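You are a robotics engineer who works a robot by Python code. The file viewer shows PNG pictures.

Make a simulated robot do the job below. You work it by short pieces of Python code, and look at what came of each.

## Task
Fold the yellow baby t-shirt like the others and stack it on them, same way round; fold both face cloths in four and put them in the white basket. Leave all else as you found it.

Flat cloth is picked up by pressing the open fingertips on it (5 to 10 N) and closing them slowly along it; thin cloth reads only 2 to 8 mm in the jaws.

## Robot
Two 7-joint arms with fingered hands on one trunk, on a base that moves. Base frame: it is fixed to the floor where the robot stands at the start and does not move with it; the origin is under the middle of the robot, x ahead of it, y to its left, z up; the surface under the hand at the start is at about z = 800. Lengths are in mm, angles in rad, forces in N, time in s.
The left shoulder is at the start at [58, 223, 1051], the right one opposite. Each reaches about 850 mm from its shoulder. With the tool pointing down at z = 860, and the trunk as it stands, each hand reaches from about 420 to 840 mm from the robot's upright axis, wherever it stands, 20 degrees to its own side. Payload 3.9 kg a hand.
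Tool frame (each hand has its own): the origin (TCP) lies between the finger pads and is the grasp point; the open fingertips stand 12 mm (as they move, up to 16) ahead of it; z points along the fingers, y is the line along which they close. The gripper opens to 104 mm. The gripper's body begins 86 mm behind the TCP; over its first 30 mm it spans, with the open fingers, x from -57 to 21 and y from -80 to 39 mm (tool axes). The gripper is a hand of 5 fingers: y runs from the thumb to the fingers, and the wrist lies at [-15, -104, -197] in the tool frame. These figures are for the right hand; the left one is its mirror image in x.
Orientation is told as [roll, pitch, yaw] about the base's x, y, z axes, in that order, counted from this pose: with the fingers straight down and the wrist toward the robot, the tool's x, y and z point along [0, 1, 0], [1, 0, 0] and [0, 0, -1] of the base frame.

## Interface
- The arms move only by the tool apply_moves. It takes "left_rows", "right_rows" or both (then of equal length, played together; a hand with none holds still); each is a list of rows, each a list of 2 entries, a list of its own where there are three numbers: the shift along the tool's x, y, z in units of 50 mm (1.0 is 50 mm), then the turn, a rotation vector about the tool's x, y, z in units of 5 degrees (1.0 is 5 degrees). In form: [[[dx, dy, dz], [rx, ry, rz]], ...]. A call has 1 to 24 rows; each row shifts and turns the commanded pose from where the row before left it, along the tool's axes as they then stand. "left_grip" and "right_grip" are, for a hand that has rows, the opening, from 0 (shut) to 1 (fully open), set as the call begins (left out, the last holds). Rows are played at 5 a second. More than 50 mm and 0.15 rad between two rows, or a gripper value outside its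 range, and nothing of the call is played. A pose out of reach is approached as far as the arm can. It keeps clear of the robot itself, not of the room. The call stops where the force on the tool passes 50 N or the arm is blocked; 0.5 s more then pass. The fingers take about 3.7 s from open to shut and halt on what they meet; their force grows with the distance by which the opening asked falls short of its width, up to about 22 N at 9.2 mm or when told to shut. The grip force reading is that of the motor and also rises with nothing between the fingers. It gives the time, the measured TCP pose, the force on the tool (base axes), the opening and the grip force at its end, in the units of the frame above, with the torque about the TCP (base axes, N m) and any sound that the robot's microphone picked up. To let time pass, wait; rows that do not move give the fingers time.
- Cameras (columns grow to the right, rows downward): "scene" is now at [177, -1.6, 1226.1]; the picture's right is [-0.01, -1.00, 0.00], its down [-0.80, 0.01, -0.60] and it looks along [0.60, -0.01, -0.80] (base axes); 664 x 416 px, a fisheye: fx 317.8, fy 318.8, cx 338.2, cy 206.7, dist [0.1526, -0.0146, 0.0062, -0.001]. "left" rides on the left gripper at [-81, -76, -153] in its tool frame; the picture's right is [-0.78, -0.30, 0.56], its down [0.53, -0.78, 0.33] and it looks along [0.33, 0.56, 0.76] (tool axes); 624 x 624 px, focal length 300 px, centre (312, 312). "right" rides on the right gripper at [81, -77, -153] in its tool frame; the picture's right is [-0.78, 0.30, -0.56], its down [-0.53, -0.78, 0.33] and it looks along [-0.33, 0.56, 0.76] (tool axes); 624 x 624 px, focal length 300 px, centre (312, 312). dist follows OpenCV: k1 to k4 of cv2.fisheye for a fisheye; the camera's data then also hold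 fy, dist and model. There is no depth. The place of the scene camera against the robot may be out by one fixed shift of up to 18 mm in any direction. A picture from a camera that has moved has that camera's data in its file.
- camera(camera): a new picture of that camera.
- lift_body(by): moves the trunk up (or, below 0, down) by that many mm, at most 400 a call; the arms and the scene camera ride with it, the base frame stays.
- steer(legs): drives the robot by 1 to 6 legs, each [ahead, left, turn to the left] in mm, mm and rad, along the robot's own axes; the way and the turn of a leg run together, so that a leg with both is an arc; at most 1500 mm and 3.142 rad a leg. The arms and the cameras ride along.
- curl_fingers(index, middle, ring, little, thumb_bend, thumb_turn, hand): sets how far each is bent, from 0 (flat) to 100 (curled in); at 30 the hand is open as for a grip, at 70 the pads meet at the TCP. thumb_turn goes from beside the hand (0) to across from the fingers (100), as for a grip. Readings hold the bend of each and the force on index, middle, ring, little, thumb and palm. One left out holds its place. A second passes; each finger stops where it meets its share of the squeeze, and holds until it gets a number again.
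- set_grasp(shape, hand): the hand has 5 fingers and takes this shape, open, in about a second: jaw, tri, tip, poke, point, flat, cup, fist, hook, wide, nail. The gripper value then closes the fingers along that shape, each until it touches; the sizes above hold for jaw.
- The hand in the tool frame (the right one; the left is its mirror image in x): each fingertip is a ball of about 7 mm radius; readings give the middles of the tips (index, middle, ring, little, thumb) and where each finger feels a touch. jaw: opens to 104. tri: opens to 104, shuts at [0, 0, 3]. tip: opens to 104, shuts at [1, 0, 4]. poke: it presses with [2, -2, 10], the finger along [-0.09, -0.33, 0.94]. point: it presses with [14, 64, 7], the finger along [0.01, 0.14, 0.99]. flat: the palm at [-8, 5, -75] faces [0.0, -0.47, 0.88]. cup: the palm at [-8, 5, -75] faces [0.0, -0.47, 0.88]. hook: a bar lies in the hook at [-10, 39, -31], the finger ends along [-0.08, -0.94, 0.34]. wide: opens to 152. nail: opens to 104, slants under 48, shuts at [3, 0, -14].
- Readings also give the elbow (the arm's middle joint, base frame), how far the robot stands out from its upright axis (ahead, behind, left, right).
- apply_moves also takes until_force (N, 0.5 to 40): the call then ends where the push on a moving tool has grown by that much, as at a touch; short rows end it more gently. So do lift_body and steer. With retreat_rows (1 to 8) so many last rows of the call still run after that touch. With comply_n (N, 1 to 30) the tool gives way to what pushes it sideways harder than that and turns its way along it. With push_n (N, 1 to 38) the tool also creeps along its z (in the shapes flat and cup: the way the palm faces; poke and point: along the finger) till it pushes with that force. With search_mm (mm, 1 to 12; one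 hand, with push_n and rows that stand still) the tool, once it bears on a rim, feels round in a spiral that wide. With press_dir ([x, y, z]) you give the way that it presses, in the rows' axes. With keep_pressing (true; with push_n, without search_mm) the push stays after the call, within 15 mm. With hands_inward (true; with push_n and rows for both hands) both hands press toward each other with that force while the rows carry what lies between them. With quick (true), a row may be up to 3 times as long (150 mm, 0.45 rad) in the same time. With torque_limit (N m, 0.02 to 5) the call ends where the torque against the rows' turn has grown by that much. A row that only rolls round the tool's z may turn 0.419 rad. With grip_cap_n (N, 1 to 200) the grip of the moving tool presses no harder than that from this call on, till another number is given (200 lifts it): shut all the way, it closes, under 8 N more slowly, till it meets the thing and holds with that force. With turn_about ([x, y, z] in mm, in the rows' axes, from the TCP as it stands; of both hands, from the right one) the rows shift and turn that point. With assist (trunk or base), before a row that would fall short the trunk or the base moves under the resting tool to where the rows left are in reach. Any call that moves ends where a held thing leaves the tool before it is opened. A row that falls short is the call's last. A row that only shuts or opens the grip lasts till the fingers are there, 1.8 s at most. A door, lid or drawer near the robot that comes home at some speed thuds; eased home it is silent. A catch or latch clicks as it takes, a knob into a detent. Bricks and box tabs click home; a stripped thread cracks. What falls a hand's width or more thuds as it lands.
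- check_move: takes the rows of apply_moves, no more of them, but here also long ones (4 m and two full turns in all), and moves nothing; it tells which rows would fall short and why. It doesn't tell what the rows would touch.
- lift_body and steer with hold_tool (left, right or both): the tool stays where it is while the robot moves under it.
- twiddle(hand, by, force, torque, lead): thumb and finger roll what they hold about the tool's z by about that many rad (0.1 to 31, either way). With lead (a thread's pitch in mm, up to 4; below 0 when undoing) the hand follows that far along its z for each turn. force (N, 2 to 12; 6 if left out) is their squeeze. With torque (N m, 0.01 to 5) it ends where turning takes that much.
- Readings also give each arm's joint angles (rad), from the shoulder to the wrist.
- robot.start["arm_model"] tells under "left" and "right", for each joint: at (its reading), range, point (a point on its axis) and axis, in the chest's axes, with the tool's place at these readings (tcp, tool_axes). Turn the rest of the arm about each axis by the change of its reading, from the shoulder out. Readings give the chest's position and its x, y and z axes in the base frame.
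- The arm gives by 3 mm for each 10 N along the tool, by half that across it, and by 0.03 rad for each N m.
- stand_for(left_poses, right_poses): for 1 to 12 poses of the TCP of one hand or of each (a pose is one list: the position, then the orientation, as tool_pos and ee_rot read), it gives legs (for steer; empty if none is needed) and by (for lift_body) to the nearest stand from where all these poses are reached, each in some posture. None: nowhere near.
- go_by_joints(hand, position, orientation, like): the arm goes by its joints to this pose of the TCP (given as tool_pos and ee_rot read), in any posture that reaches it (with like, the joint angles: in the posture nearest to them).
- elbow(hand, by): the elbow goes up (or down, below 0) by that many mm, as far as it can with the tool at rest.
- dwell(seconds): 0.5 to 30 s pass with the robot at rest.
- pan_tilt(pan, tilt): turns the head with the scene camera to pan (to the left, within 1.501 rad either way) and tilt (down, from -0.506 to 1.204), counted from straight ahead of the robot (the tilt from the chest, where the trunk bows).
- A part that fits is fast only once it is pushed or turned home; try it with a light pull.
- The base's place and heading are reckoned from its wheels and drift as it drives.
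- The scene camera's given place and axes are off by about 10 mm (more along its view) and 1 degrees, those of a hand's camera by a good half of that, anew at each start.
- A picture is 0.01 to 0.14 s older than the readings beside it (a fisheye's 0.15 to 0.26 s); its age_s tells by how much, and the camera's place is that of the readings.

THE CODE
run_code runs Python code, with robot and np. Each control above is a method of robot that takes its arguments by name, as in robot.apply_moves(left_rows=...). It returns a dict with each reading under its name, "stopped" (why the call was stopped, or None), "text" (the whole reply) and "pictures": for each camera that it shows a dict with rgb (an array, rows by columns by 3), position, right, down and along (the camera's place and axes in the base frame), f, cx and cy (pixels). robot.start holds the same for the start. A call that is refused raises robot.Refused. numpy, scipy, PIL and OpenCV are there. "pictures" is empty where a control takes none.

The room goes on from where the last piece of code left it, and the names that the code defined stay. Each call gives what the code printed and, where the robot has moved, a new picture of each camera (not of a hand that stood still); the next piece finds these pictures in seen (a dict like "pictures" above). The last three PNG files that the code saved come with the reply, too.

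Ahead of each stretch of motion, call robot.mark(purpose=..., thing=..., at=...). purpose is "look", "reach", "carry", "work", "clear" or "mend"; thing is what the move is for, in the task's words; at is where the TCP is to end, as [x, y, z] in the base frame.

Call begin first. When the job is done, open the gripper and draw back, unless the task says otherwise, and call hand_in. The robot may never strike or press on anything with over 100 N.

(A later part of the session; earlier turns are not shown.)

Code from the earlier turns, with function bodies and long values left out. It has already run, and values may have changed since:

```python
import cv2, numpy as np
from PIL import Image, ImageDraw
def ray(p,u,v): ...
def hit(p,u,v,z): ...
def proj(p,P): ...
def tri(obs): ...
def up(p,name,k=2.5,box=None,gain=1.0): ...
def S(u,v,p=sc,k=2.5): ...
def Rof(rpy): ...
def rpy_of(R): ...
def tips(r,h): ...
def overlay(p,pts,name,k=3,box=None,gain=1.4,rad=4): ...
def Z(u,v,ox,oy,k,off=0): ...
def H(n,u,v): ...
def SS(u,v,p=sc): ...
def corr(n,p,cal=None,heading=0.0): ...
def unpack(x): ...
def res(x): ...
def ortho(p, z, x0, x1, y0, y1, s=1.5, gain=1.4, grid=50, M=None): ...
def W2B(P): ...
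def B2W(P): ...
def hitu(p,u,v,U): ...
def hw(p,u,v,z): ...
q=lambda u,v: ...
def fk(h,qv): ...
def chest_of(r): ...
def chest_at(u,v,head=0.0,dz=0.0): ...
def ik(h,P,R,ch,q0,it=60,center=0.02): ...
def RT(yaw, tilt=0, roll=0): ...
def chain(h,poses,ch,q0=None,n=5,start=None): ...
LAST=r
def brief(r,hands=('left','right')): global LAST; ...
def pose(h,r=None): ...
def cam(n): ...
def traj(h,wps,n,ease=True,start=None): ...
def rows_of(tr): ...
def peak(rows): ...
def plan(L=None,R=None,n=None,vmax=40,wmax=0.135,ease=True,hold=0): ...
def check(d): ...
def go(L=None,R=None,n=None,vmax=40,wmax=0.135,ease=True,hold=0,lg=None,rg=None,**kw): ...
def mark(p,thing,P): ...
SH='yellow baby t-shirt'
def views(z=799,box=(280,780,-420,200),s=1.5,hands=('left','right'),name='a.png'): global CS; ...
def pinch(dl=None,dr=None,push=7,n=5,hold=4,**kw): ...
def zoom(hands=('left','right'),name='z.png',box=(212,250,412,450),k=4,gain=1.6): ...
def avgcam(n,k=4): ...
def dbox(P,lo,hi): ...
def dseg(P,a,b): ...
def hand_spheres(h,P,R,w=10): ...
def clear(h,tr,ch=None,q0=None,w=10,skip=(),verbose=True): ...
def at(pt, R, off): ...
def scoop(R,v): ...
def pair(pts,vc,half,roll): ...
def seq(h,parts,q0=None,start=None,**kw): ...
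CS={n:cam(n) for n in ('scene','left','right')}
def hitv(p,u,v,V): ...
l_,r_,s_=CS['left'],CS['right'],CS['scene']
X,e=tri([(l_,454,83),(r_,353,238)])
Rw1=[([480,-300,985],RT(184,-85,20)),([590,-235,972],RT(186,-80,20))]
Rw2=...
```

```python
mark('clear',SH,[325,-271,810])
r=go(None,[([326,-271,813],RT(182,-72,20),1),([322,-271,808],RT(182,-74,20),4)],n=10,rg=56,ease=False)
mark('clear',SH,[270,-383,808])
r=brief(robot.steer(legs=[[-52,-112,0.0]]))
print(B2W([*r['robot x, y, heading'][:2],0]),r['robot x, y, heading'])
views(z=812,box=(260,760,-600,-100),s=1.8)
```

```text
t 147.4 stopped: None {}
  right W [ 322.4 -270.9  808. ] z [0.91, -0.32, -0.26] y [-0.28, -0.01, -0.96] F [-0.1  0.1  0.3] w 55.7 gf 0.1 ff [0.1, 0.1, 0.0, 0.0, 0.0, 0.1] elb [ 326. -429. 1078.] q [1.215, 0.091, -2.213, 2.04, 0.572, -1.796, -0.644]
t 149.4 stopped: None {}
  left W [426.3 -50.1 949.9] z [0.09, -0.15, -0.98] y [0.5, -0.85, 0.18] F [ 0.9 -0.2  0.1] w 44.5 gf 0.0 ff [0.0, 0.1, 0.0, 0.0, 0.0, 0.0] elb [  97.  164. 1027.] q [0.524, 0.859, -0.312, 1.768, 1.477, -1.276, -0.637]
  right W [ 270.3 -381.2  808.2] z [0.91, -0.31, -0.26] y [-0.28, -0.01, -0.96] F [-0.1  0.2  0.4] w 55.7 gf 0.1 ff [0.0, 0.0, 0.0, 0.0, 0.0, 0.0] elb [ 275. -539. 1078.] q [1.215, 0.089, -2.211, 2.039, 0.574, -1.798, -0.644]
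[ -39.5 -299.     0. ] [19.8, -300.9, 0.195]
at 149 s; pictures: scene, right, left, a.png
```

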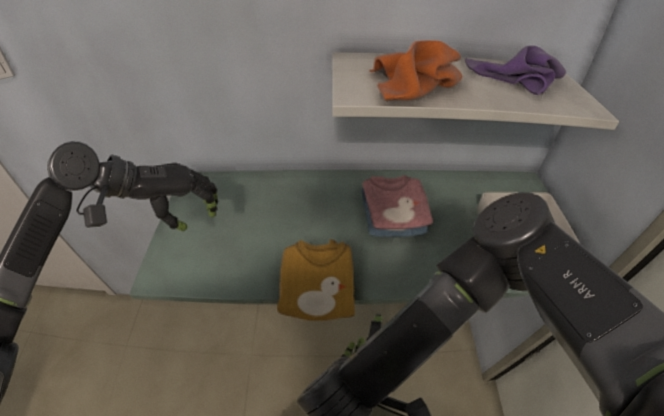

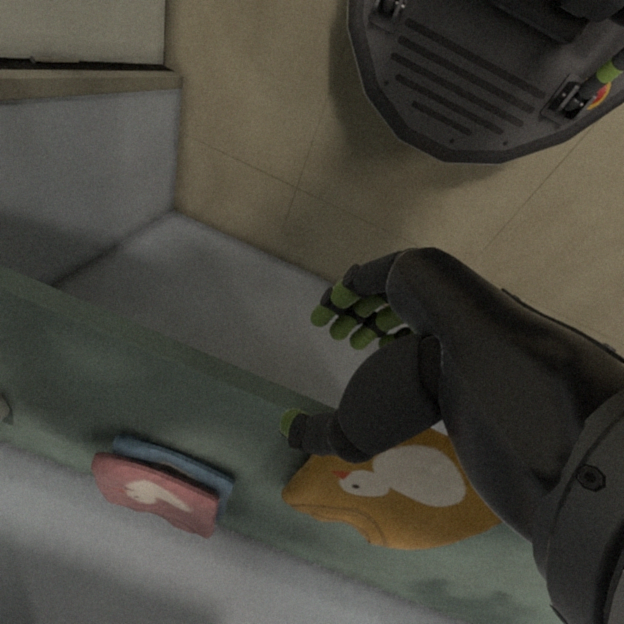

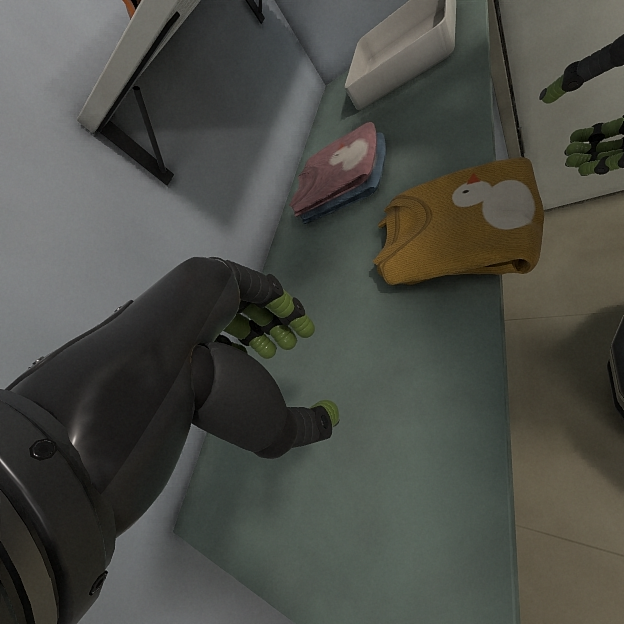

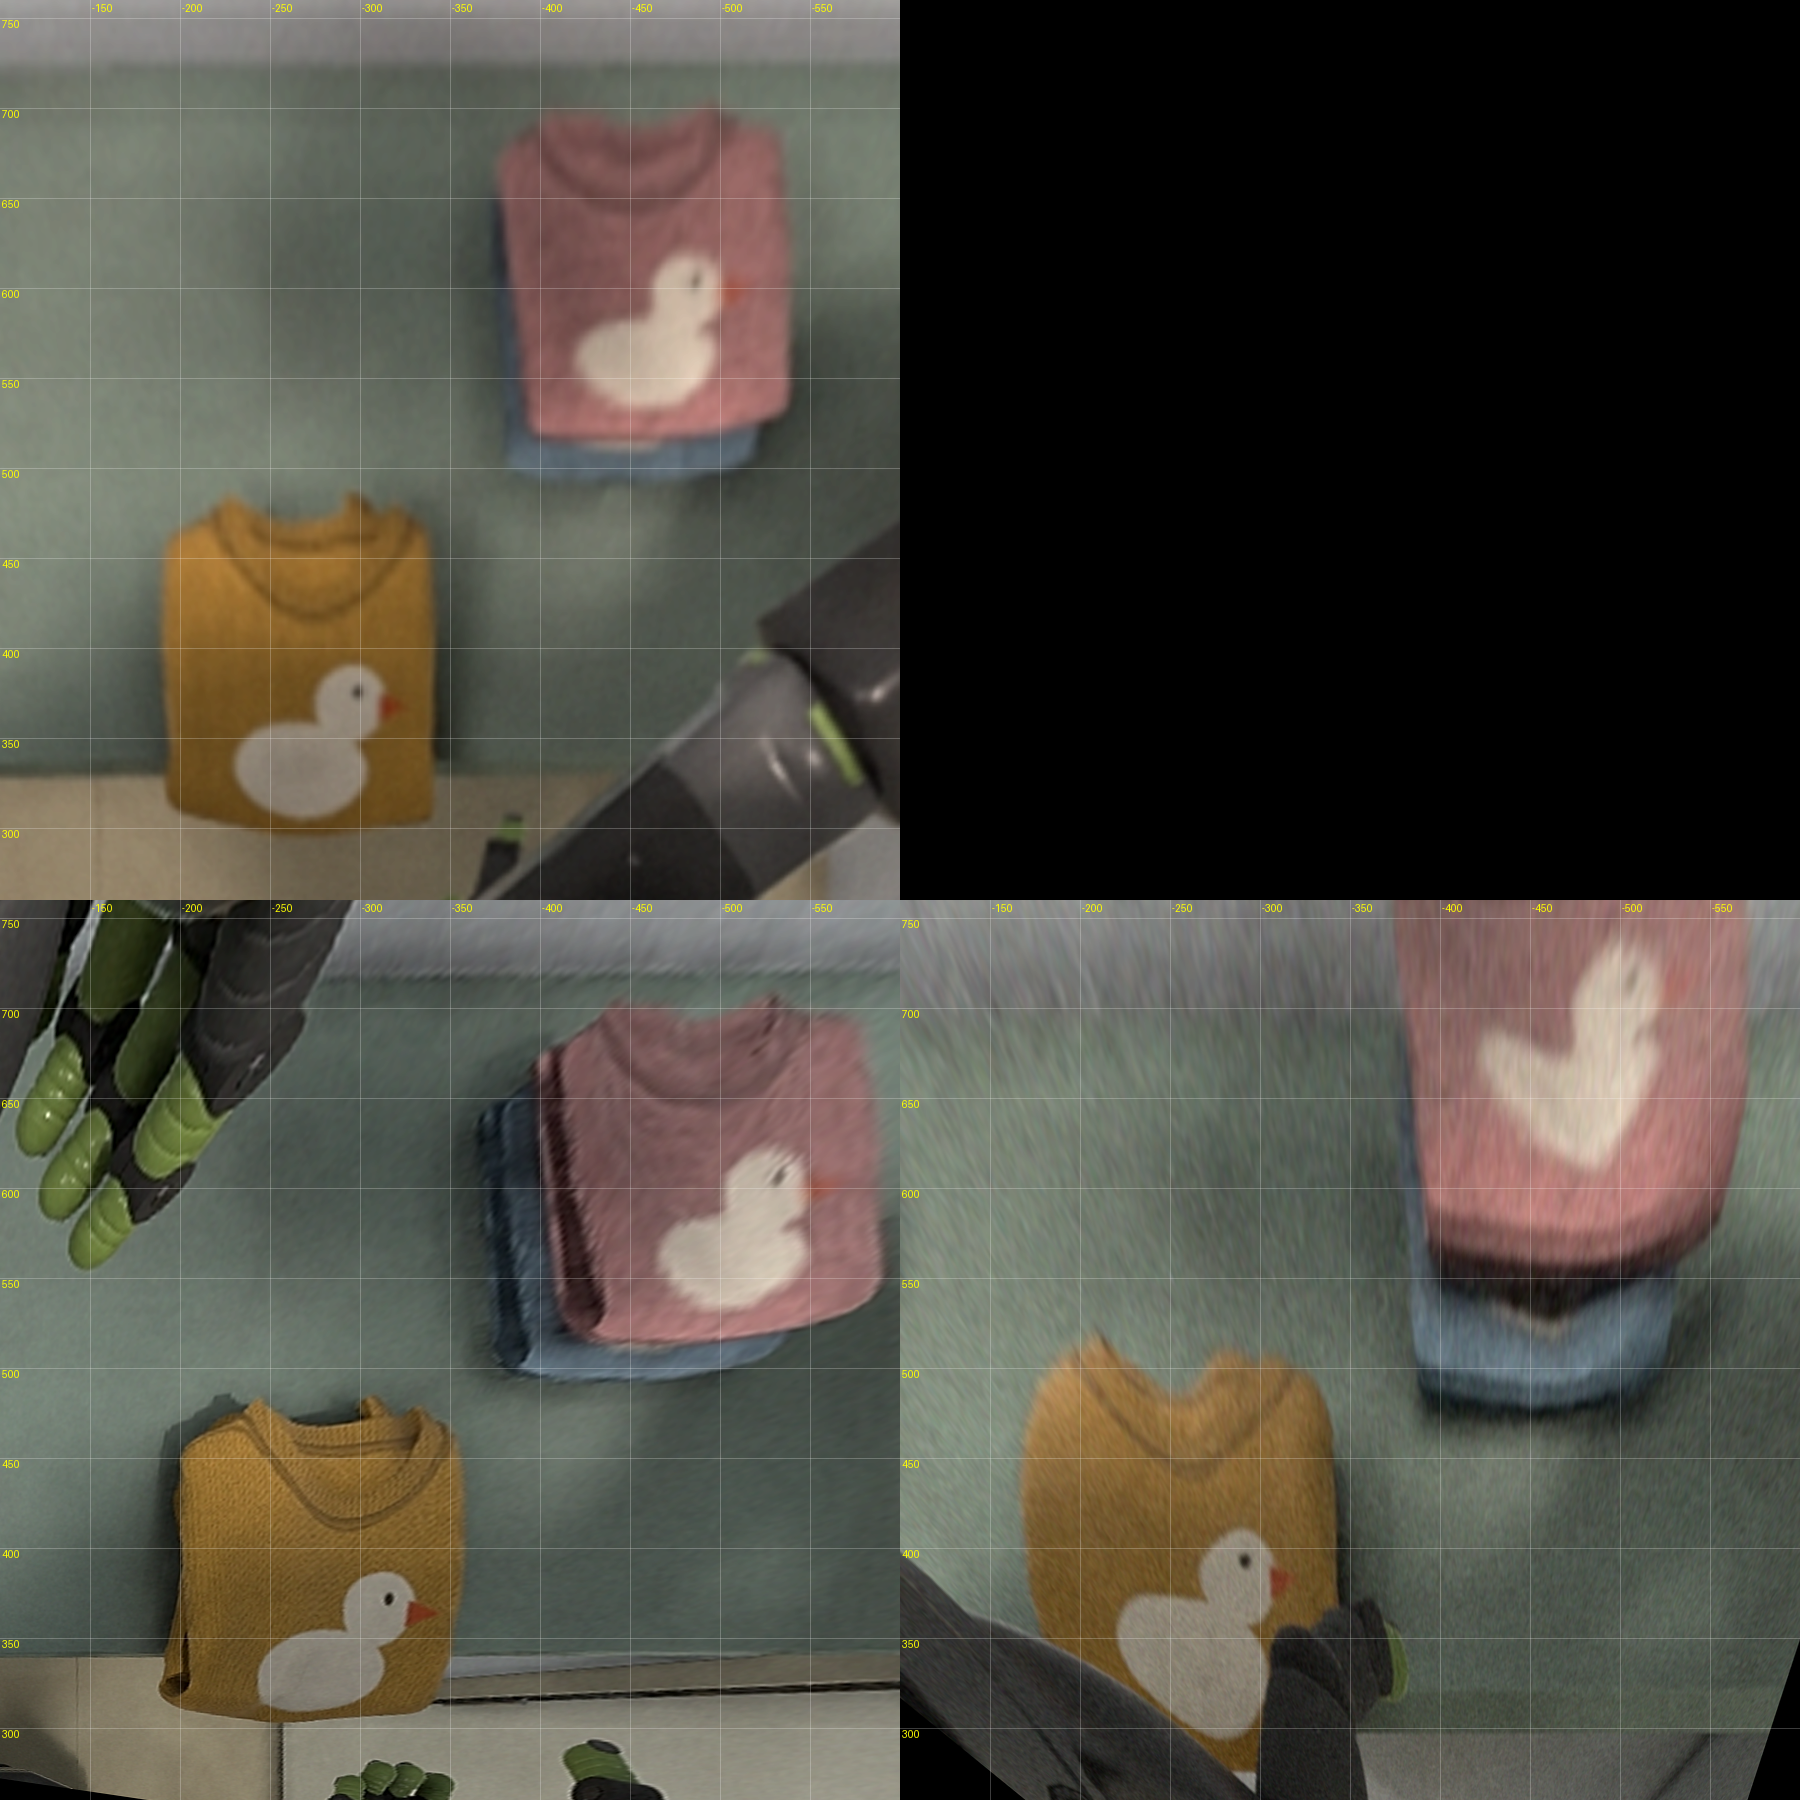

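```python
RL,RR=RT(0,72,-32),RT(0,72,32); th=[0,-36,2.5]
Rw=[([290,-405,858],RT(140,-35,20),1.0),([300,-400,880],RT(85,0,22),2.05),([292,-365,868],RT(35,40,28),3.1),(at([270,-322,778],RR,th),RR,4.0)]
Lw=[([390,-80,935],RT(-50,18,-6),1.0),([345,-125,905],RT(-35,32,-16),2.05),([300,-175,865],RT(-18,52,-25),3.1),(at([270,-210,778],RL,th),RL,4.0)]
d=plan(Lw,Rw,n=24,ease=False); check(d)
def both(parts):
    ql=qr=None; sl,sr=pose('left'),pose('right')
    for L,R,n in parts:
        tl=traj('left',L,n,start=sl); tr=traj('right',R,n,start=sr)
        ql=clear('left',tl,q0=ql); qr=clear('right',tr,q0=qr); sl,sr=tl[-1],tr[-1]
p1=pair([(325,818,72)],-266,[53],[32])
p2=pair([(360,900,60),(410,985,50)],-280,[53,53],[32,32])
p3=pair([(450,995,55),(640,990,70)],-450,[53,53],[32,32])
p4=pair([(600,925,66),(520,856,62)],-450,[53,53],[32,32])
both([(Lw,Rw,24),(*p1,4),(*p2,8),(*p3,12),(*p4,8)])
```

```text
check: 24 rows [[12.89, 0.08], [16.48, 0.18]] every row is in reach
left fingertips at the last pose, as now bent (base frame): [[326.0, -156.0, 840.0], [331.0, -140.0, 838.0], [333.0, -124.0, 836.0], [328.0, -105.0, 839.0], [309.0, -154.0, 784.0]]
right fingertips at the last pose, as now bent (base frame): [[346.0, -253.0, 846.0], [358.0, -266.0, 843.0], [365.0, -280.0, 841.0], [368.0, -299.0, 845.0], [328.0, -263.0, 777.0]]
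left ik (np.float64(0.0), 24) margin (np.float64(0.23), 'j2', 24) {} elbow end [-163. -131.  915.]
right ik (np.float64(0.0), 24) margin (np.float64(0.21), 'j2', 24) {} elbow end [-164. -459.  919.]
left ik (np.float64(0.0), 4) margin (np.float64(0.24), 'j2', 0) {'counter': (34, 'thb2', 4)} elbow end [-131. -116.  900.]
right ik (np.float64(0.0), 4) margin (np.float64(0.22), 'j2', 0) {'counter': (34, 'thb2', 4)} elbow end [-128. -475.  901.]
left ik (np.float64(0.0), 8) margin (np.float64(0.28), 'j2', 0) {'counter': (33, 'thb2', 1)} elbow end [ 33. 122. 954.]
right ik (np.float64(0.0), 8) margin (np.float64(0.18), 'j5', 8) {'counter': (33, 'thb2', 1)} elbow end [  25. -663.  918.]
left ik (np.float64(0.0), 12) margin (np.float64(0.29), 'j5', 0) {'shelf': (45, 'knuck', 9), 'strut': (40, 'pip', 12), 'brk': (44, 'knuck', 11)} elbow end [221. -92. 993.]
right ik (np.float64(0.0), 12) margin (np.float64(0.2), 'j5', 0) {'shelf': (45, 'knuck', 9), 'basket': (38, 'wrist', 12)} elbow end [ 152. -609.  948.]
left ik (np.float64(0.0), 8) margin (np.float64(0.41), 'j2', 0) {'shelf': (51, 'knuck', 0), 'strut': (40, 'pip', 0), 'brk': (46, 'knuck', 0), 'counter': (-19, 'wrist', 8), 'stack': (3, 'thb2', 8)} elbow end [129. -68. 919.]
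right ik (np.float64(0.0), 8) margin (np.float64(0.39), 'j5', 8) {'shelf': (51, 'knuck', 0), 'counter': (-19, 'wrist', 8), 'basket': (-3, 'wrist', 5), 'stack': (3, 'thb2', 8)} elbow end [  34. -608.  898.]
at 149 s; pictures: scene
```

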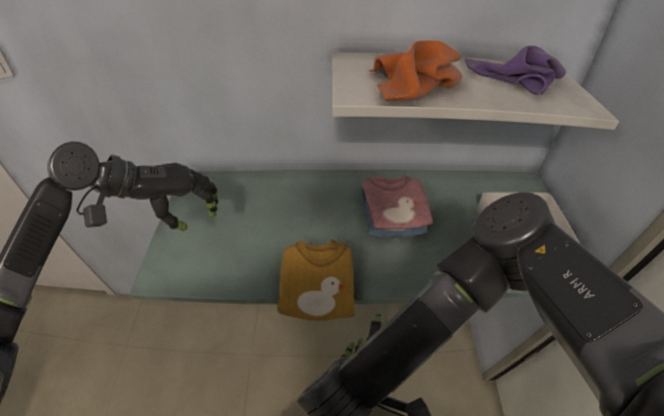

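```python
RL,RR=RT(0,72,-28),RT(0,72,28)
mark('reach',SH,at([300,-319,762],RR,th))
r=go(Lw[:2],Rw[:2],n=15,ease=False,lg=57,rg=57)
Rw2=[([292,-365,868],RT(35,40,26),1.05),(at([268,-322,778],RR,th),RR,2.0),(at([290,-319,760],RR,th),RR,2.35)]
Lw2=[([300,-175,865],RT(-18,52,-24),1.05),(at([268,-210,778],RL,th),RL,2.0),(at([290,-213,760],RL,th),RL,2.35)]
r=go(Lw2,Rw2,vmax=30)
print(B2W(tips(r,'left'))[4],B2W(tips(r,'right'))[4])
zoom(box=(112,150,512,550),k=2.4)
```

```text
t 153.6 stopped: None {}
  left W [ 345.5 -126.3  905.7] z [0.26, -0.51, -0.82] y [0.7, -0.49, 0.53] F [ 0.2  0.1 -0.5] w 56.3 gf 0.0 ff [0.1, 0.1, 0.1, 0.0, 0.0, 0.1] elb [-51. 136. 963.] q [-0.168, 0.719, -0.038, 2.114, 1.408, -0.709, -0.483]
  right W [ 299.7 -400.   879.5] z [-0.37, 0.03, -0.93] y [0.09, 1.0, 0.0] F [-0.1 -0.4  0.2] w 56.6 gf 0.0 ff [0.0, 0.1, 0.0, 0.0, 0.0, 0.0] elb [ 181. -743. 1076.] q [0.991, 0.78, -1.251, 1.768, 1.806, -1.18, -0.574]
t 160.0 stopped: None {}
  left W [ 278.1 -209.9  809.7] z [0.84, -0.47, -0.27] y [0.31, 0.01, 0.95] F [ 0.2  0.1 -0.5] w 56.3 gf 0.1 ff [0.0, 0.0, 0.0, 0.1, 0.0, 0.0] elb [-169. -128.  918.] q [-0.503, -0.155, 0.084, 1.623, 2.454, -0.979, -2.426]
  right W [ 278.1 -324.7  816.2] z [0.81, 0.5, -0.31] y [0.34, 0.02, 0.94] F [-0.7  0.1  0.2] w 56.6 gf 0.1 ff [0.0, 0.0, 0.0, 0.0, 0.1, 0.0] elb [-173. -483.  919.] q [-0.511, -0.12, -0.152, 1.653, 2.548, -0.799, -2.602]
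[ 270.  -211.8  774.8] [ 267.9 -324.3  780. ]
at 160 s; pictures: scene, right, left, z.png
```

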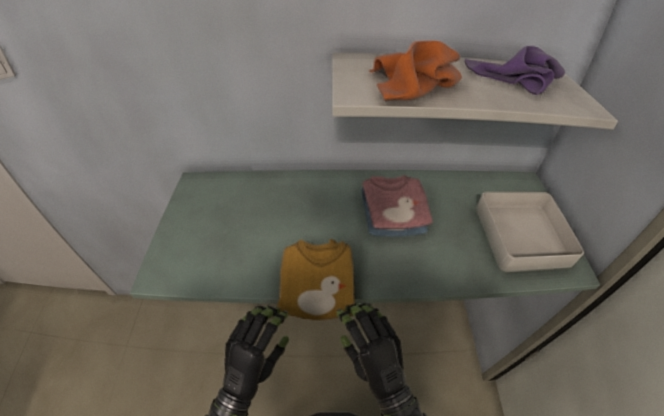

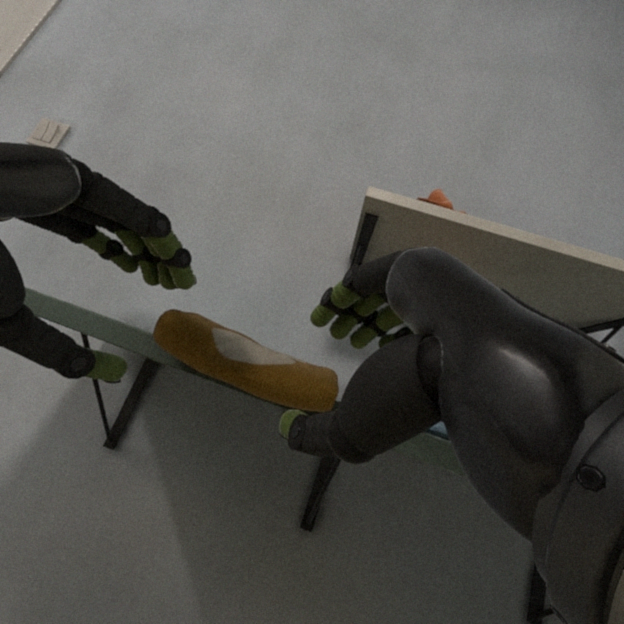

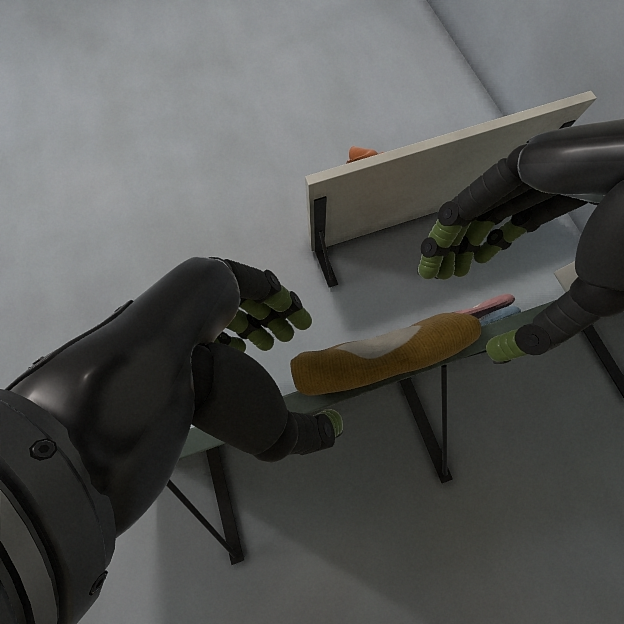

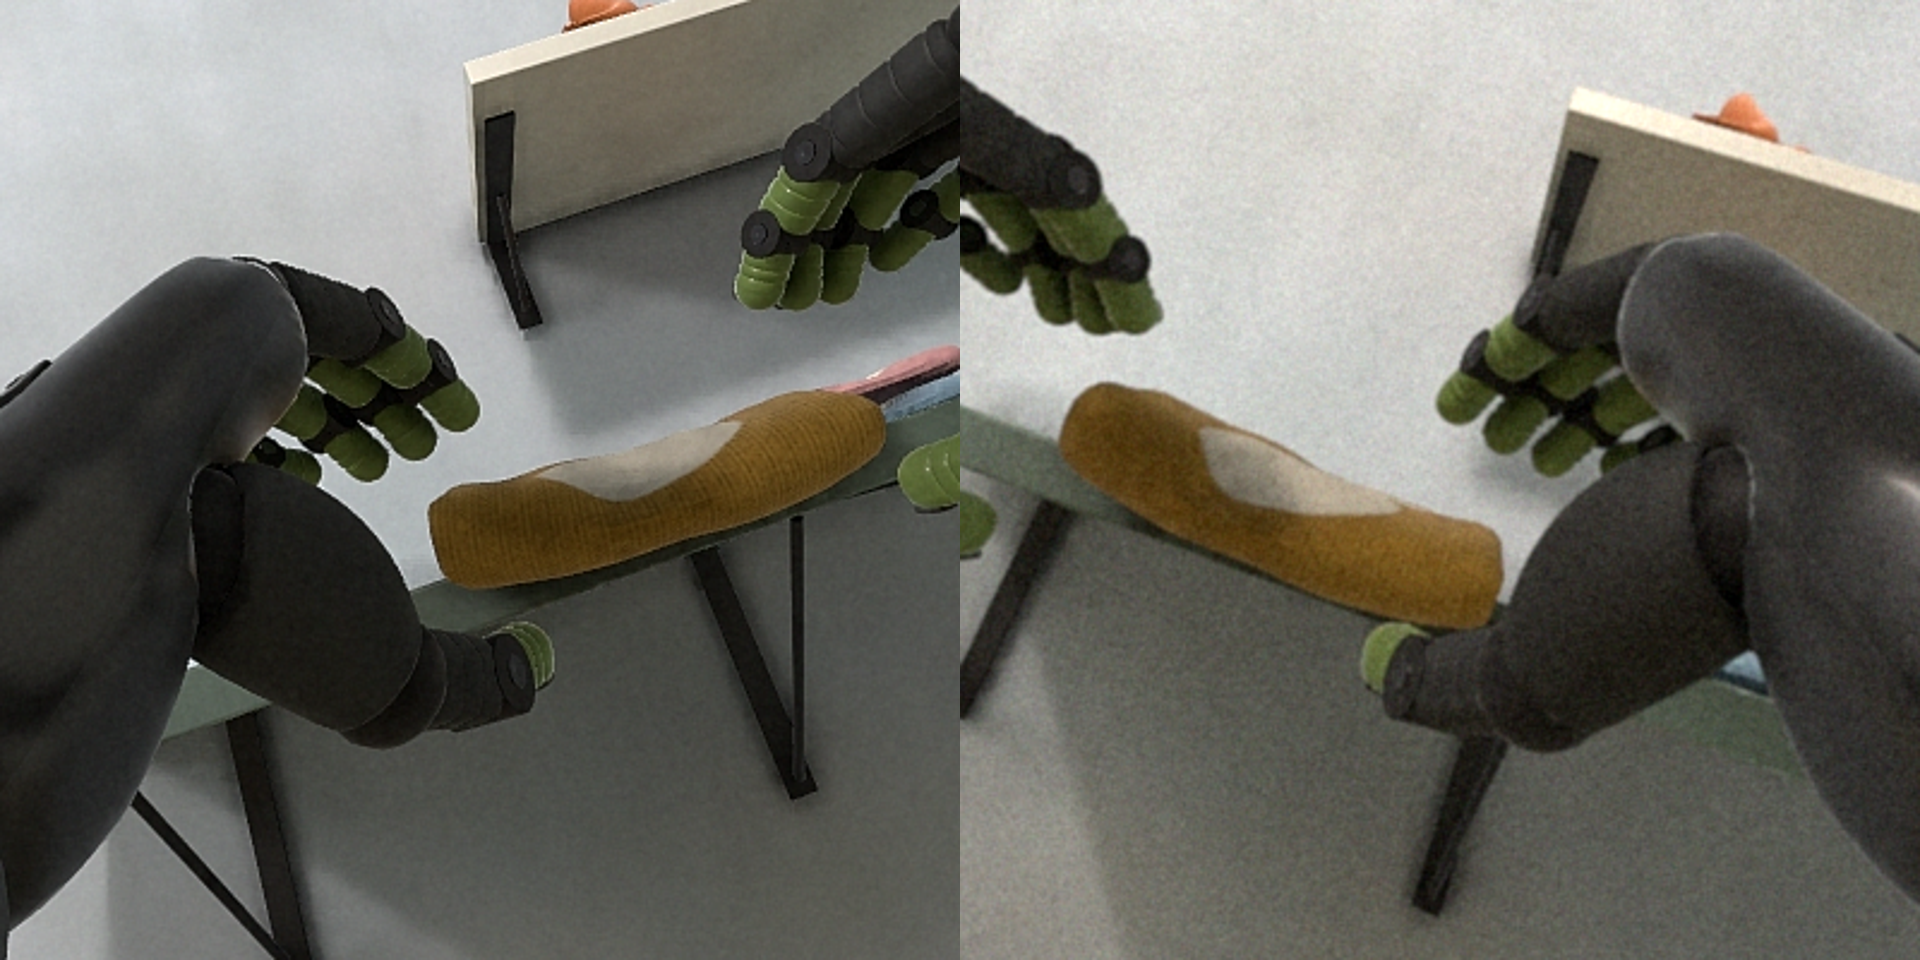

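```python
import re
def extra(r):
    keys=tuple(k for k in r if k not in('text','pictures','stopped'))
    return [l for l in r['text'].split('\n') if l.strip() and not l.startswith(('clock','left_','right_','trunk travel','robot x','stands out','chest','head pan','left joints','right joints'))]
print(extra(LAST))
def sc(R,v): return [(at([u,v,z],R,th),R) for u,z in [(298,764),(322,768),(323,786)]]
check(plan(sc(RL,-213),sc(RR,-319),n=8))
p1=pair([(325,818,72),(360,900,60),(410,985,50)],-266,[53,53,53],[28,28,28])
check(plan(*p1,n=16))
```

```text
["right hand out of reach, approached as far as the arm can: row 18 (row 18: the arm would meet the robot's body; short by 6.0 mm and 0.052 rad)"]
check: 8 rows [[13.07, 0.0], [13.86, 0.02]] every row is in reach
left fingertips at the last pose, as now bent (base frame): [[379.0, -148.0, 855.0], [384.0, -131.0, 853.0], [385.0, -115.0, 852.0], [379.0, -96.0, 855.0], [358.0, -146.0, 786.0]]
right fingertips at the last pose, as now bent (base frame): [[398.0, -240.0, 854.0], [408.0, -253.0, 852.0], [415.0, -268.0, 851.0], [416.0, -287.0, 854.0], [379.0, -249.0, 785.0]]
check: 16 rows [[20.34, 0.04], [21.4, 0.04]] every row is in reach
left fingertips at the last pose, as now bent (base frame): [[467.0, -132.0, 1012.0], [471.0, -116.0, 1008.0], [471.0, -100.0, 1005.0], [466.0, -80.0, 1009.0], [423.0, -135.0, 956.0]]
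right fingertips at the last pose, as now bent (base frame): [[485.0, -221.0, 1011.0], [495.0, -234.0, 1007.0], [501.0, -249.0, 1005.0], [503.0, -268.0, 1008.0], [443.0, -235.0, 955.0]]
at 160 s; pictures: scene
```

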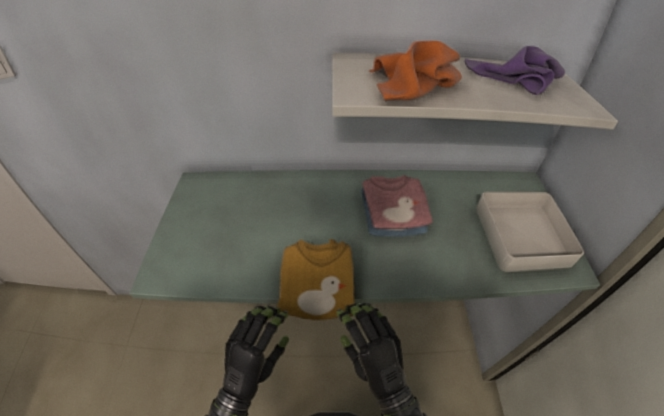

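```python
def go(L=None,R=None,n=None,vmax=40,wmax=0.135,ease=True,hold=0,lg=None,rg=None,**kw):
    d=plan(L,R,n,vmax,wmax,ease,hold)
    if lg is not None: d['left_grip']=lg/104
    if rg is not None: d['right_grip']=rg/104
    r=robot.apply_moves(**d,**kw)
    e=extra(r)
    if e: print('>>',e)
    return brief(r,[h for h,w in (('left',L),('right',R)) if w])
mark('reach',SH,sc(RR,-319)[-1][0])
r=go(sc(RL,-213),sc(RR,-319),n=8)
mark('work',SH,[325,-320,817])
r=go([([326,-212,817],RL)],[([325,-320,817],RR)],n=10,hold=4,lg=0,rg=0,ease=False)
print(r['left_fingertips'],r['right_fingertips'])
zoom(box=(112,150,512,550),k=2.4)
```

```text
t 162.0 stopped: None {}
  left W [ 331.7 -211.2  821.1] z [0.84, -0.47, -0.27] y [0.31, -0.0, 0.95] F [ 0.2 -0.4 -1. ] w 56.3 gf 0.1 ff [0.0, 0.0, 0.1, 0.1, 0.0, 0.1] elb [-133.  -87.  899.] q [-0.377, -0.019, -0.059, 1.6, 2.635, -0.801, -2.524]
  right W [ 331.8 -319.6  820.7] z [0.84, 0.47, -0.28] y [0.31, 0.0, 0.95] F [-0.9  0.3  0. ] w 56.6 gf 0.0 ff [0.0, 0.0, 0.1, 0.0, 0.0, 0.1] elb [-122. -510.  896.] q [-0.339, -0.031, -0.279, 1.555, 2.84, -0.717, -2.817]
t 166.2 stopped: None {}
  left W [ 326.  -212.9  817. ] z [0.84, -0.47, -0.27] y [0.31, -0.0, 0.95] F [ 0.2 -0.  -0.4] w 0.0 gf 22.1 ff [0.0, 0.0, 0.1, 0.0, 0.0, 0.1] elb [-136.  -90.  901.] q [-0.387, -0.028, -0.054, 1.59, 2.632, -0.822, -2.531]
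  right W [ 324.5 -320.2  816.8] z [0.84, 0.47, -0.27] y [0.31, 0.0, 0.95] F [-0.5  0.2  0.5] w 0.0 gf 22.2 ff [0.1, 0.0, 0.0, 0.2, 0.0, 0.1] elb [-127. -509.  898.] q [-0.354, -0.035, -0.274, 1.55, 2.834, -0.74, -2.82]
[[-7.1, 4.7, 5.1], [8.6, 3.2, 4.9], [27.5, 0.5, 1.1], [42.8, 2.0, -12.2], [-0.2, -14.4, 4.4]] [[8.4, 5.0, 4.7], [-11.9, 6.0, 5.9], [-28.0, 0.2, 1.0], [-42.3, 1.3, -12.5], [-0.1, -12.9, 4.1]]
at 166 s; pictures: scene, right, left, z.png
```

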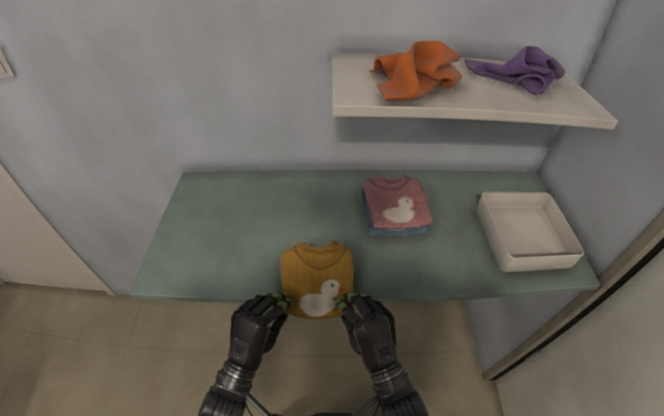

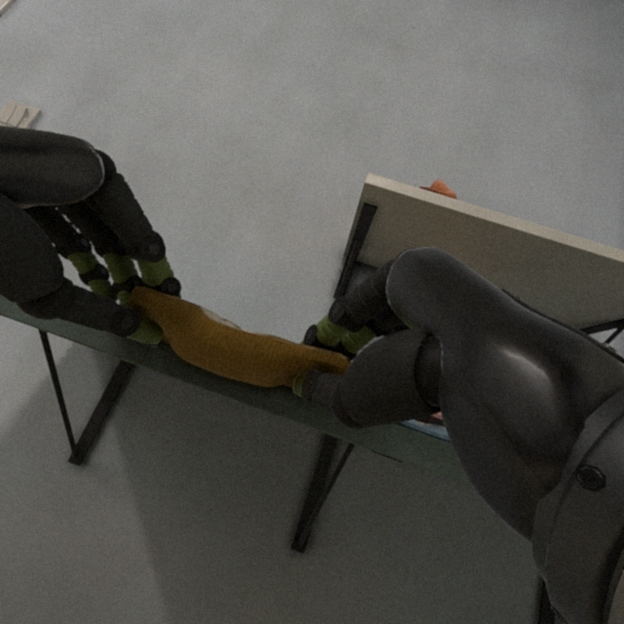

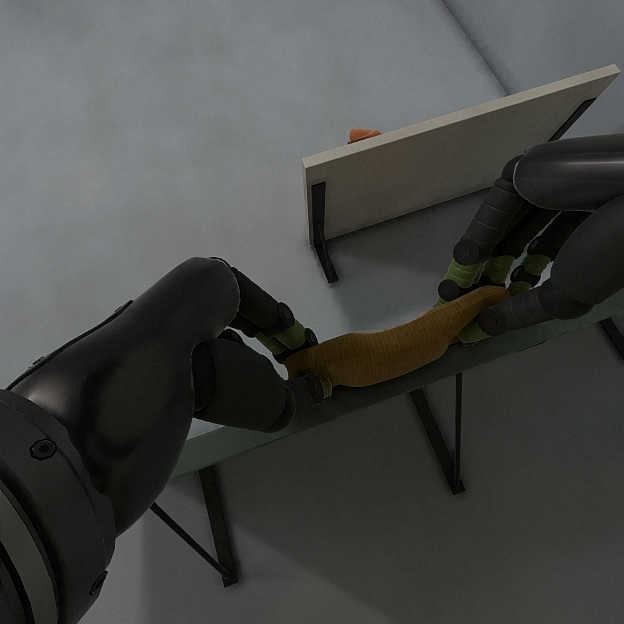

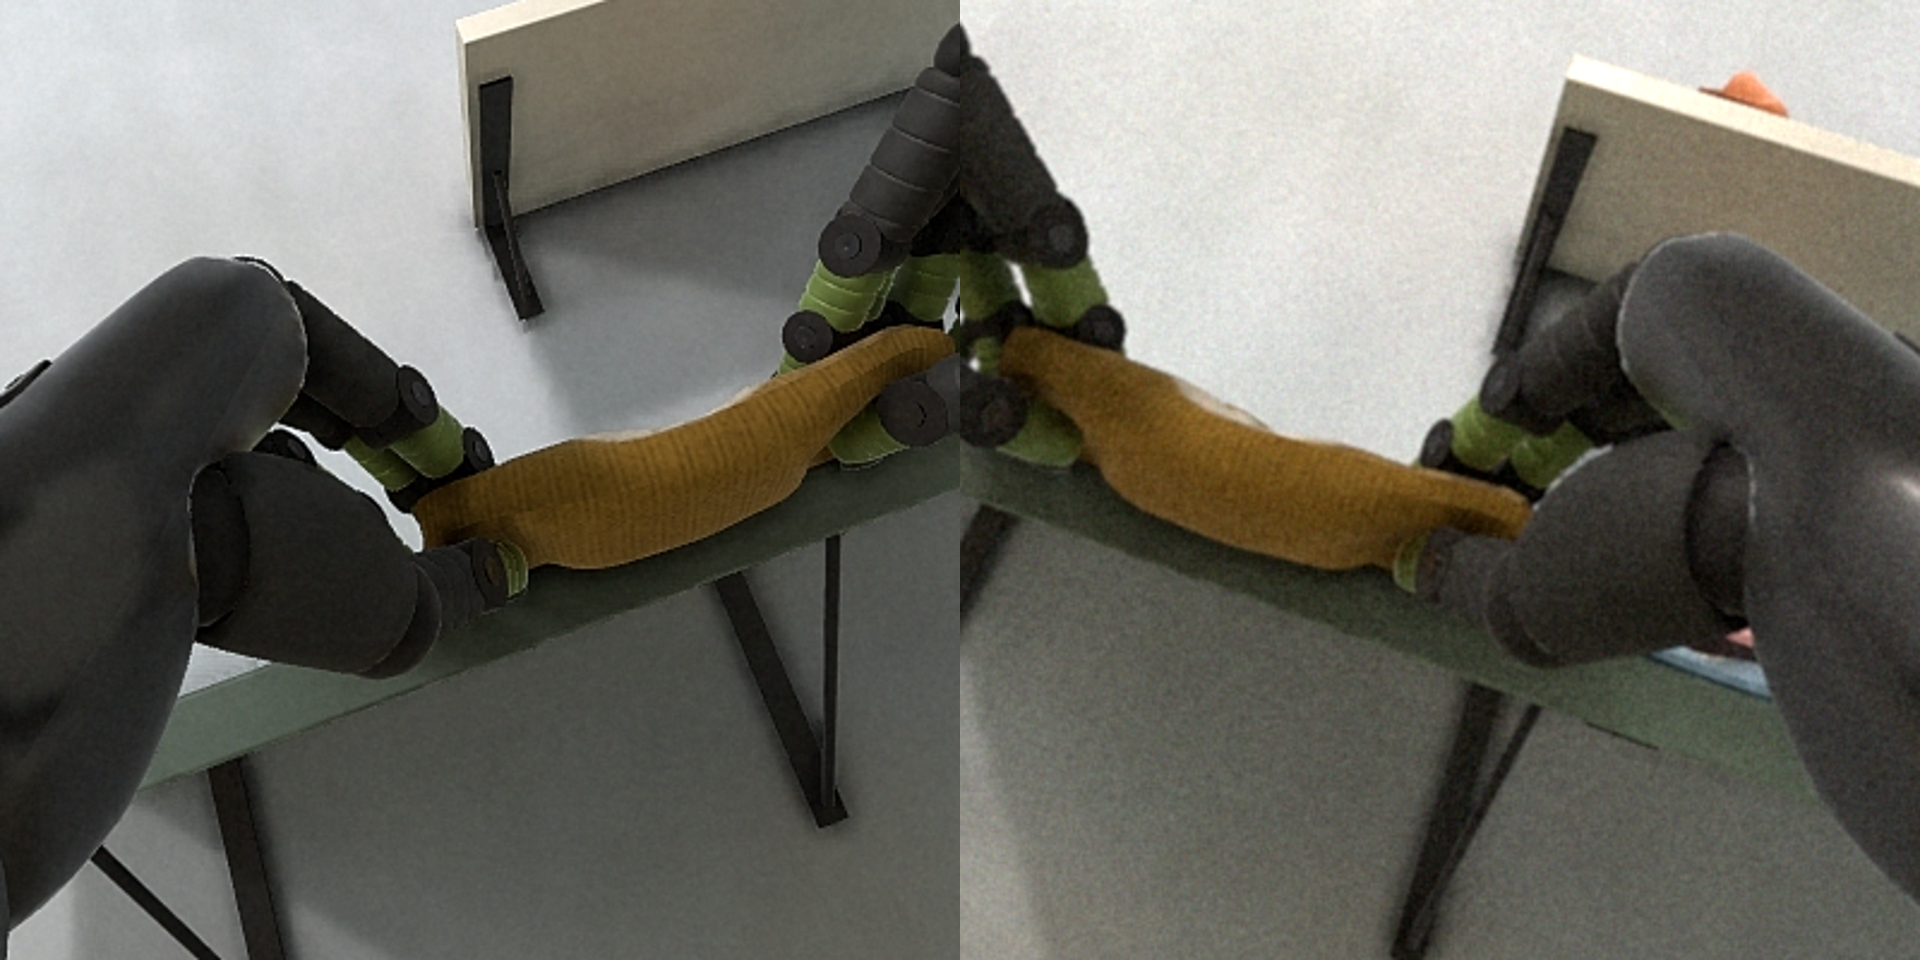

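```python
def pr(pts,half=54.2,roll=28):
    L=[([u,v+half,z],RT(0,t,-roll)) for u,v,z,t in pts]; R=[([u,v-half,z],RT(0,t,roll)) for u,v,z,t in pts]
    return L,R
pA=pr([(345,-266,880,55),(395,-270,960,40),(425,-310,1005,38),(440,-440,1008,42)])
pB=pr([(540,-452,1008,52),(650,-452,1003,60)],roll=25)
pC=pr([(630,-452,960,56),(580,-452,900,48),(522,-452,858,40)],roll=25)
both([(*pA,16),(*pB,8),(*pC,10)])
check(plan(*pA,vmax=26))
check(plan(pA[0]+pB[0]+pC[0],pA[1]+pB[1]+pC[1],n=24))
```

```text
left ik (np.float64(0.0), 16) margin (np.float64(0.0), 'j5', 9) {'counter': (34, 'thb2', 0)} elbow end [ 227.   20. 1030.]
right ik (np.float64(0.1), 0) margin (np.float64(0.0), 'j5', 9) {'side': (40, 'elbow', 16), 'counter': (35, 'thb2', 0)} elbow end [  67. -830. 1136.]
left ik (np.float64(0.0), 8) margin (np.float64(0.1), 'j5', 0) {'shelf': (15, 'knuck', 4), 'strut': (15, 'knuck', 8), 'brk': (18, 'knuck', 5)} elbow end [ 255.  -72. 1046.]
right ik (np.float64(0.0), 8) margin (np.float64(0.26), 'j5', 0) {'shelf': (15, 'knuck', 4), 'side': (40, 'elbow', 0)} elbow end [ 176. -726. 1051.]
left ik (np.float64(0.0), 10) margin (np.float64(0.38), 'j5', 10) {'shelf': (26, 'knuck', 0), 'strut': (15, 'knuck', 0), 'brk': (25, 'knuck', 0), 'counter': (50, 'thb2', 10), 'stack': (17, 'thb2', 10)} elbow end [204. -33. 983.]
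right ik (np.float64(0.0), 10) margin (np.float64(0.75), 'j5', 10) {'shelf': (26, 'knuck', 0), 'counter': (50, 'thb2', 10), 'basket': (43, 'wrist', 7), 'stack': (17, 'thb2', 10)} elbow end [ 103. -769. 1034.]
check: 20 rows [[25.09, 0.08], [25.11, 0.07]] every row is in reach
left fingertips at the last pose, as now bent (base frame): [[514.0, -300.0, 1009.0], [515.0, -285.0, 1002.0], [512.0, -268.0, 997.0], [507.0, -249.0, 1001.0], [501.0, -297.0, 995.0]]
right fingertips at the last pose, as now bent (base frame): [[530.0, -391.0, 1011.0], [540.0, -406.0, 1004.0], [542.0, -423.0, 998.0], [543.0, -442.0, 1001.0], [520.0, -400.0, 996.0]]
check: 24 rows [[49.32, 0.11], [49.21, 0.11]] every row is in reach
left fingertips at the last pose, as now bent (base frame): [[596.0, -295.0, 858.0], [596.0, -280.0, 852.0], [593.0, -262.0, 847.0], [587.0, -244.0, 852.0], [582.0, -292.0, 845.0]]
right fingertips at the last pose, as now bent (base frame): [[613.0, -386.0, 860.0], [623.0, -402.0, 853.0], [624.0, -419.0, 848.0], [624.0, -439.0, 852.0], [603.0, -396.0, 846.0]]
at 170 s; pictures: scene
```

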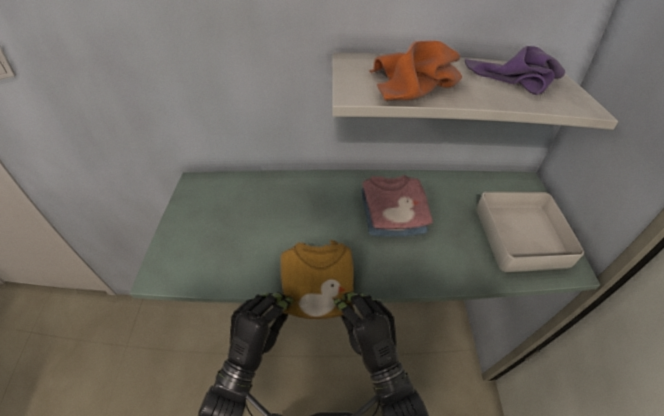

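```python
mark('carry',SH,pA[1][-1][0])
r=go(*pA,vmax=26)
CS={n:cam(n) for n in ('scene','left','right')}
zoom(box=(62,150,562,624),k=1.9)
```

```text
t 175.6 stopped: None {}
  left W [ 441.1 -387.1 1006.8] z [0.59, -0.46, -0.66] y [0.75, -0.0, 0.66] F [ 0.  -0.4 -0.7] w 0.0 gf 22.0 ff [0.1, 0.1, 0.0, 0.1, 0.1, 0.0] elb [ 247.   22. 1058.] q [1.079, 0.377, -1.545, 2.012, 2.798, 1.243, -1.314]
  right W [ 438.6 -495.9 1008. ] z [0.59, 0.47, -0.65] y [0.74, -0.01, 0.67] F [-0.4  0.4  0.1] w 0.0 gf 22.2 ff [0.0, 0.0, 0.0, 0.0, 0.0, 0.0] elb [  63. -832. 1129.] q [0.799, 1.251, -1.236, 2.21, 2.615, 0.574, -1.03]
at 176 s; pictures: scene, right, left, z.png
```

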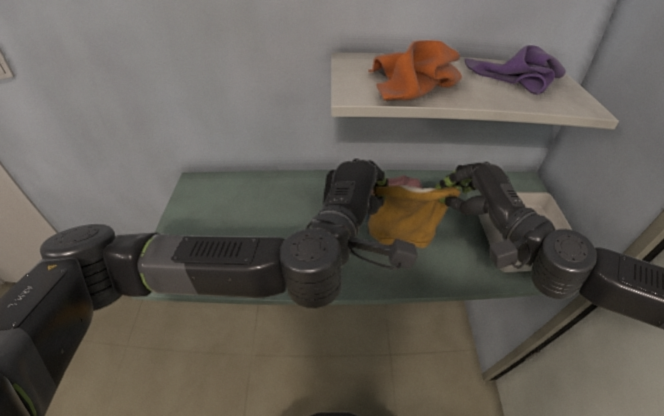

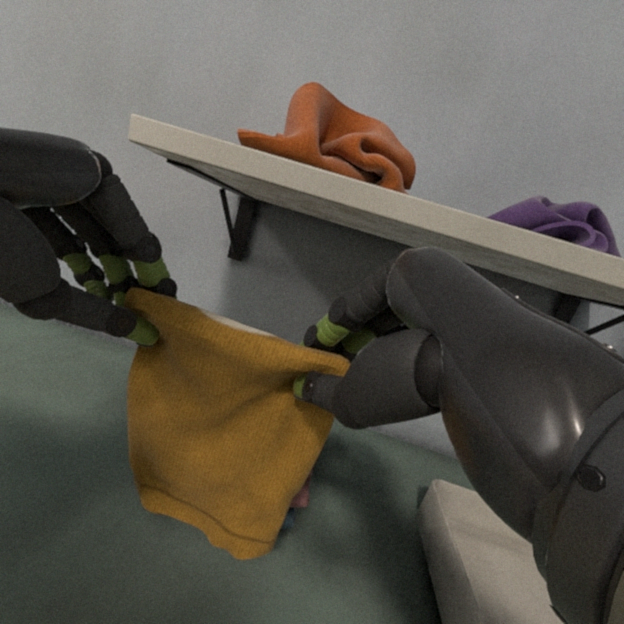

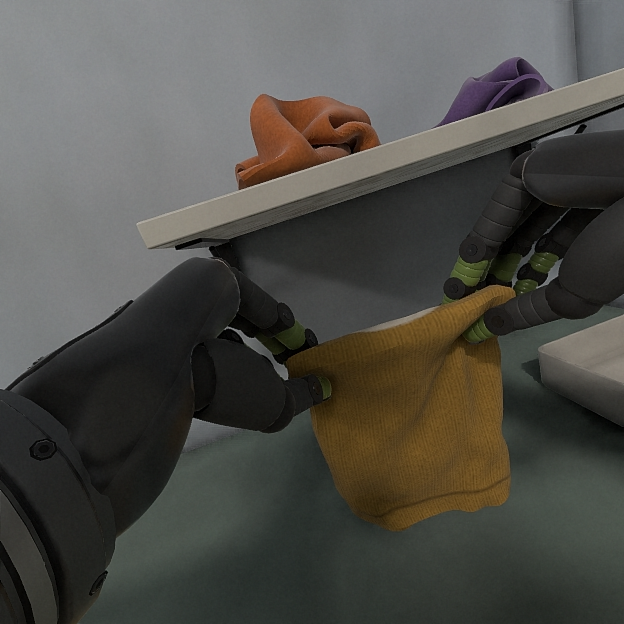

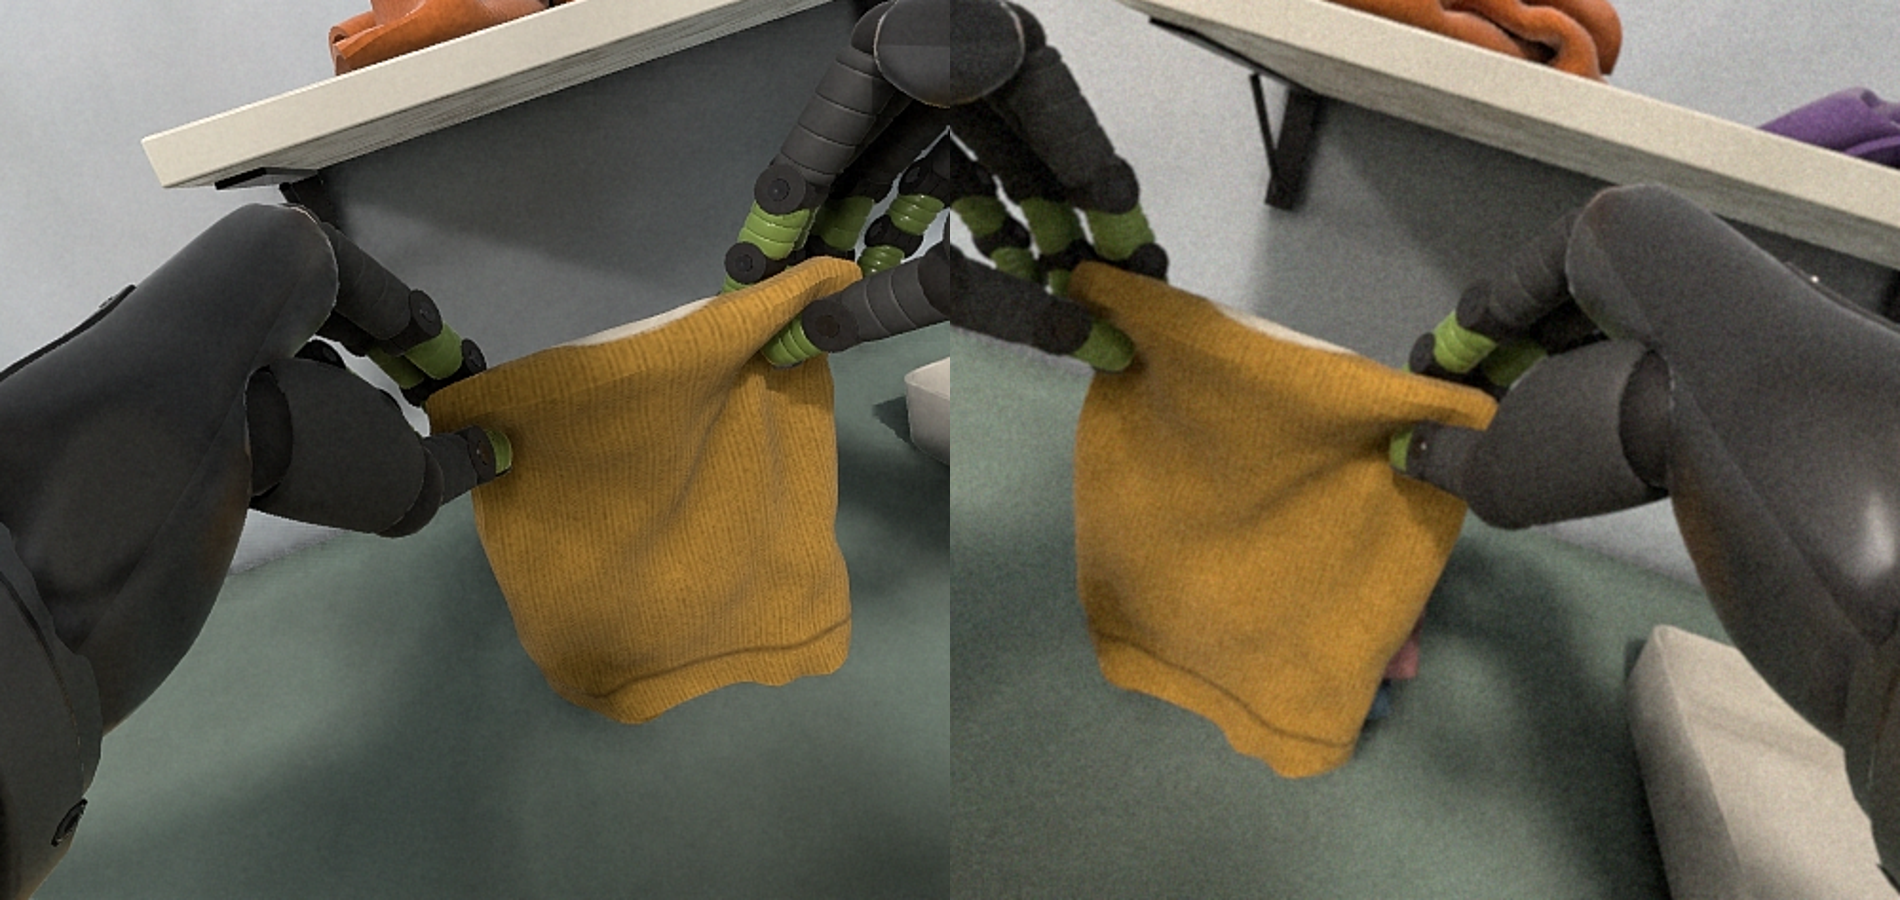

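```python
l_,r_,s_=CS['left'],CS['right'],CS['scene']; VIEW1=dict(CS)
for n,(a,b) in dict(hemR=((505,502),(245,559)),hemL=((395,530),(146,509)),shelf_top=((136,224),(131,114)),shelf_bot=((148,249),(128,139))).items():
    X,e=tri([(l_,*a),(r_,*b)]); print(n,B2W(X),np.round(e,1))
W=Image.new('RGB',(1800,1000))
W.paste(overlay(l_,[],None,5,(220,70,400,200),1.6),(0,0)); W.paste(overlay(r_,[],None,4.5,(225,70,425,200),1.6),(900,0))
W.paste(overlay(l_,[],None,5,(410,50,590,130),2),(0,600)); W.paste(overlay(r_,[],None,5,(444,185,624,265),2),(900,600)); W.save('a.png')
```

```text
hemR [ 430.1 -491.7  856.5] [0.8 0.8]
hemL [ 440.2 -408.4  855.8] [2. 2.]
shelf_top [ 503.4 -305.  1127.8] [1.1 1.1]
shelf_bot [ 502.4 -305.9 1109.6] [1.4 1.4]
at 176 s; pictures: a.png
```

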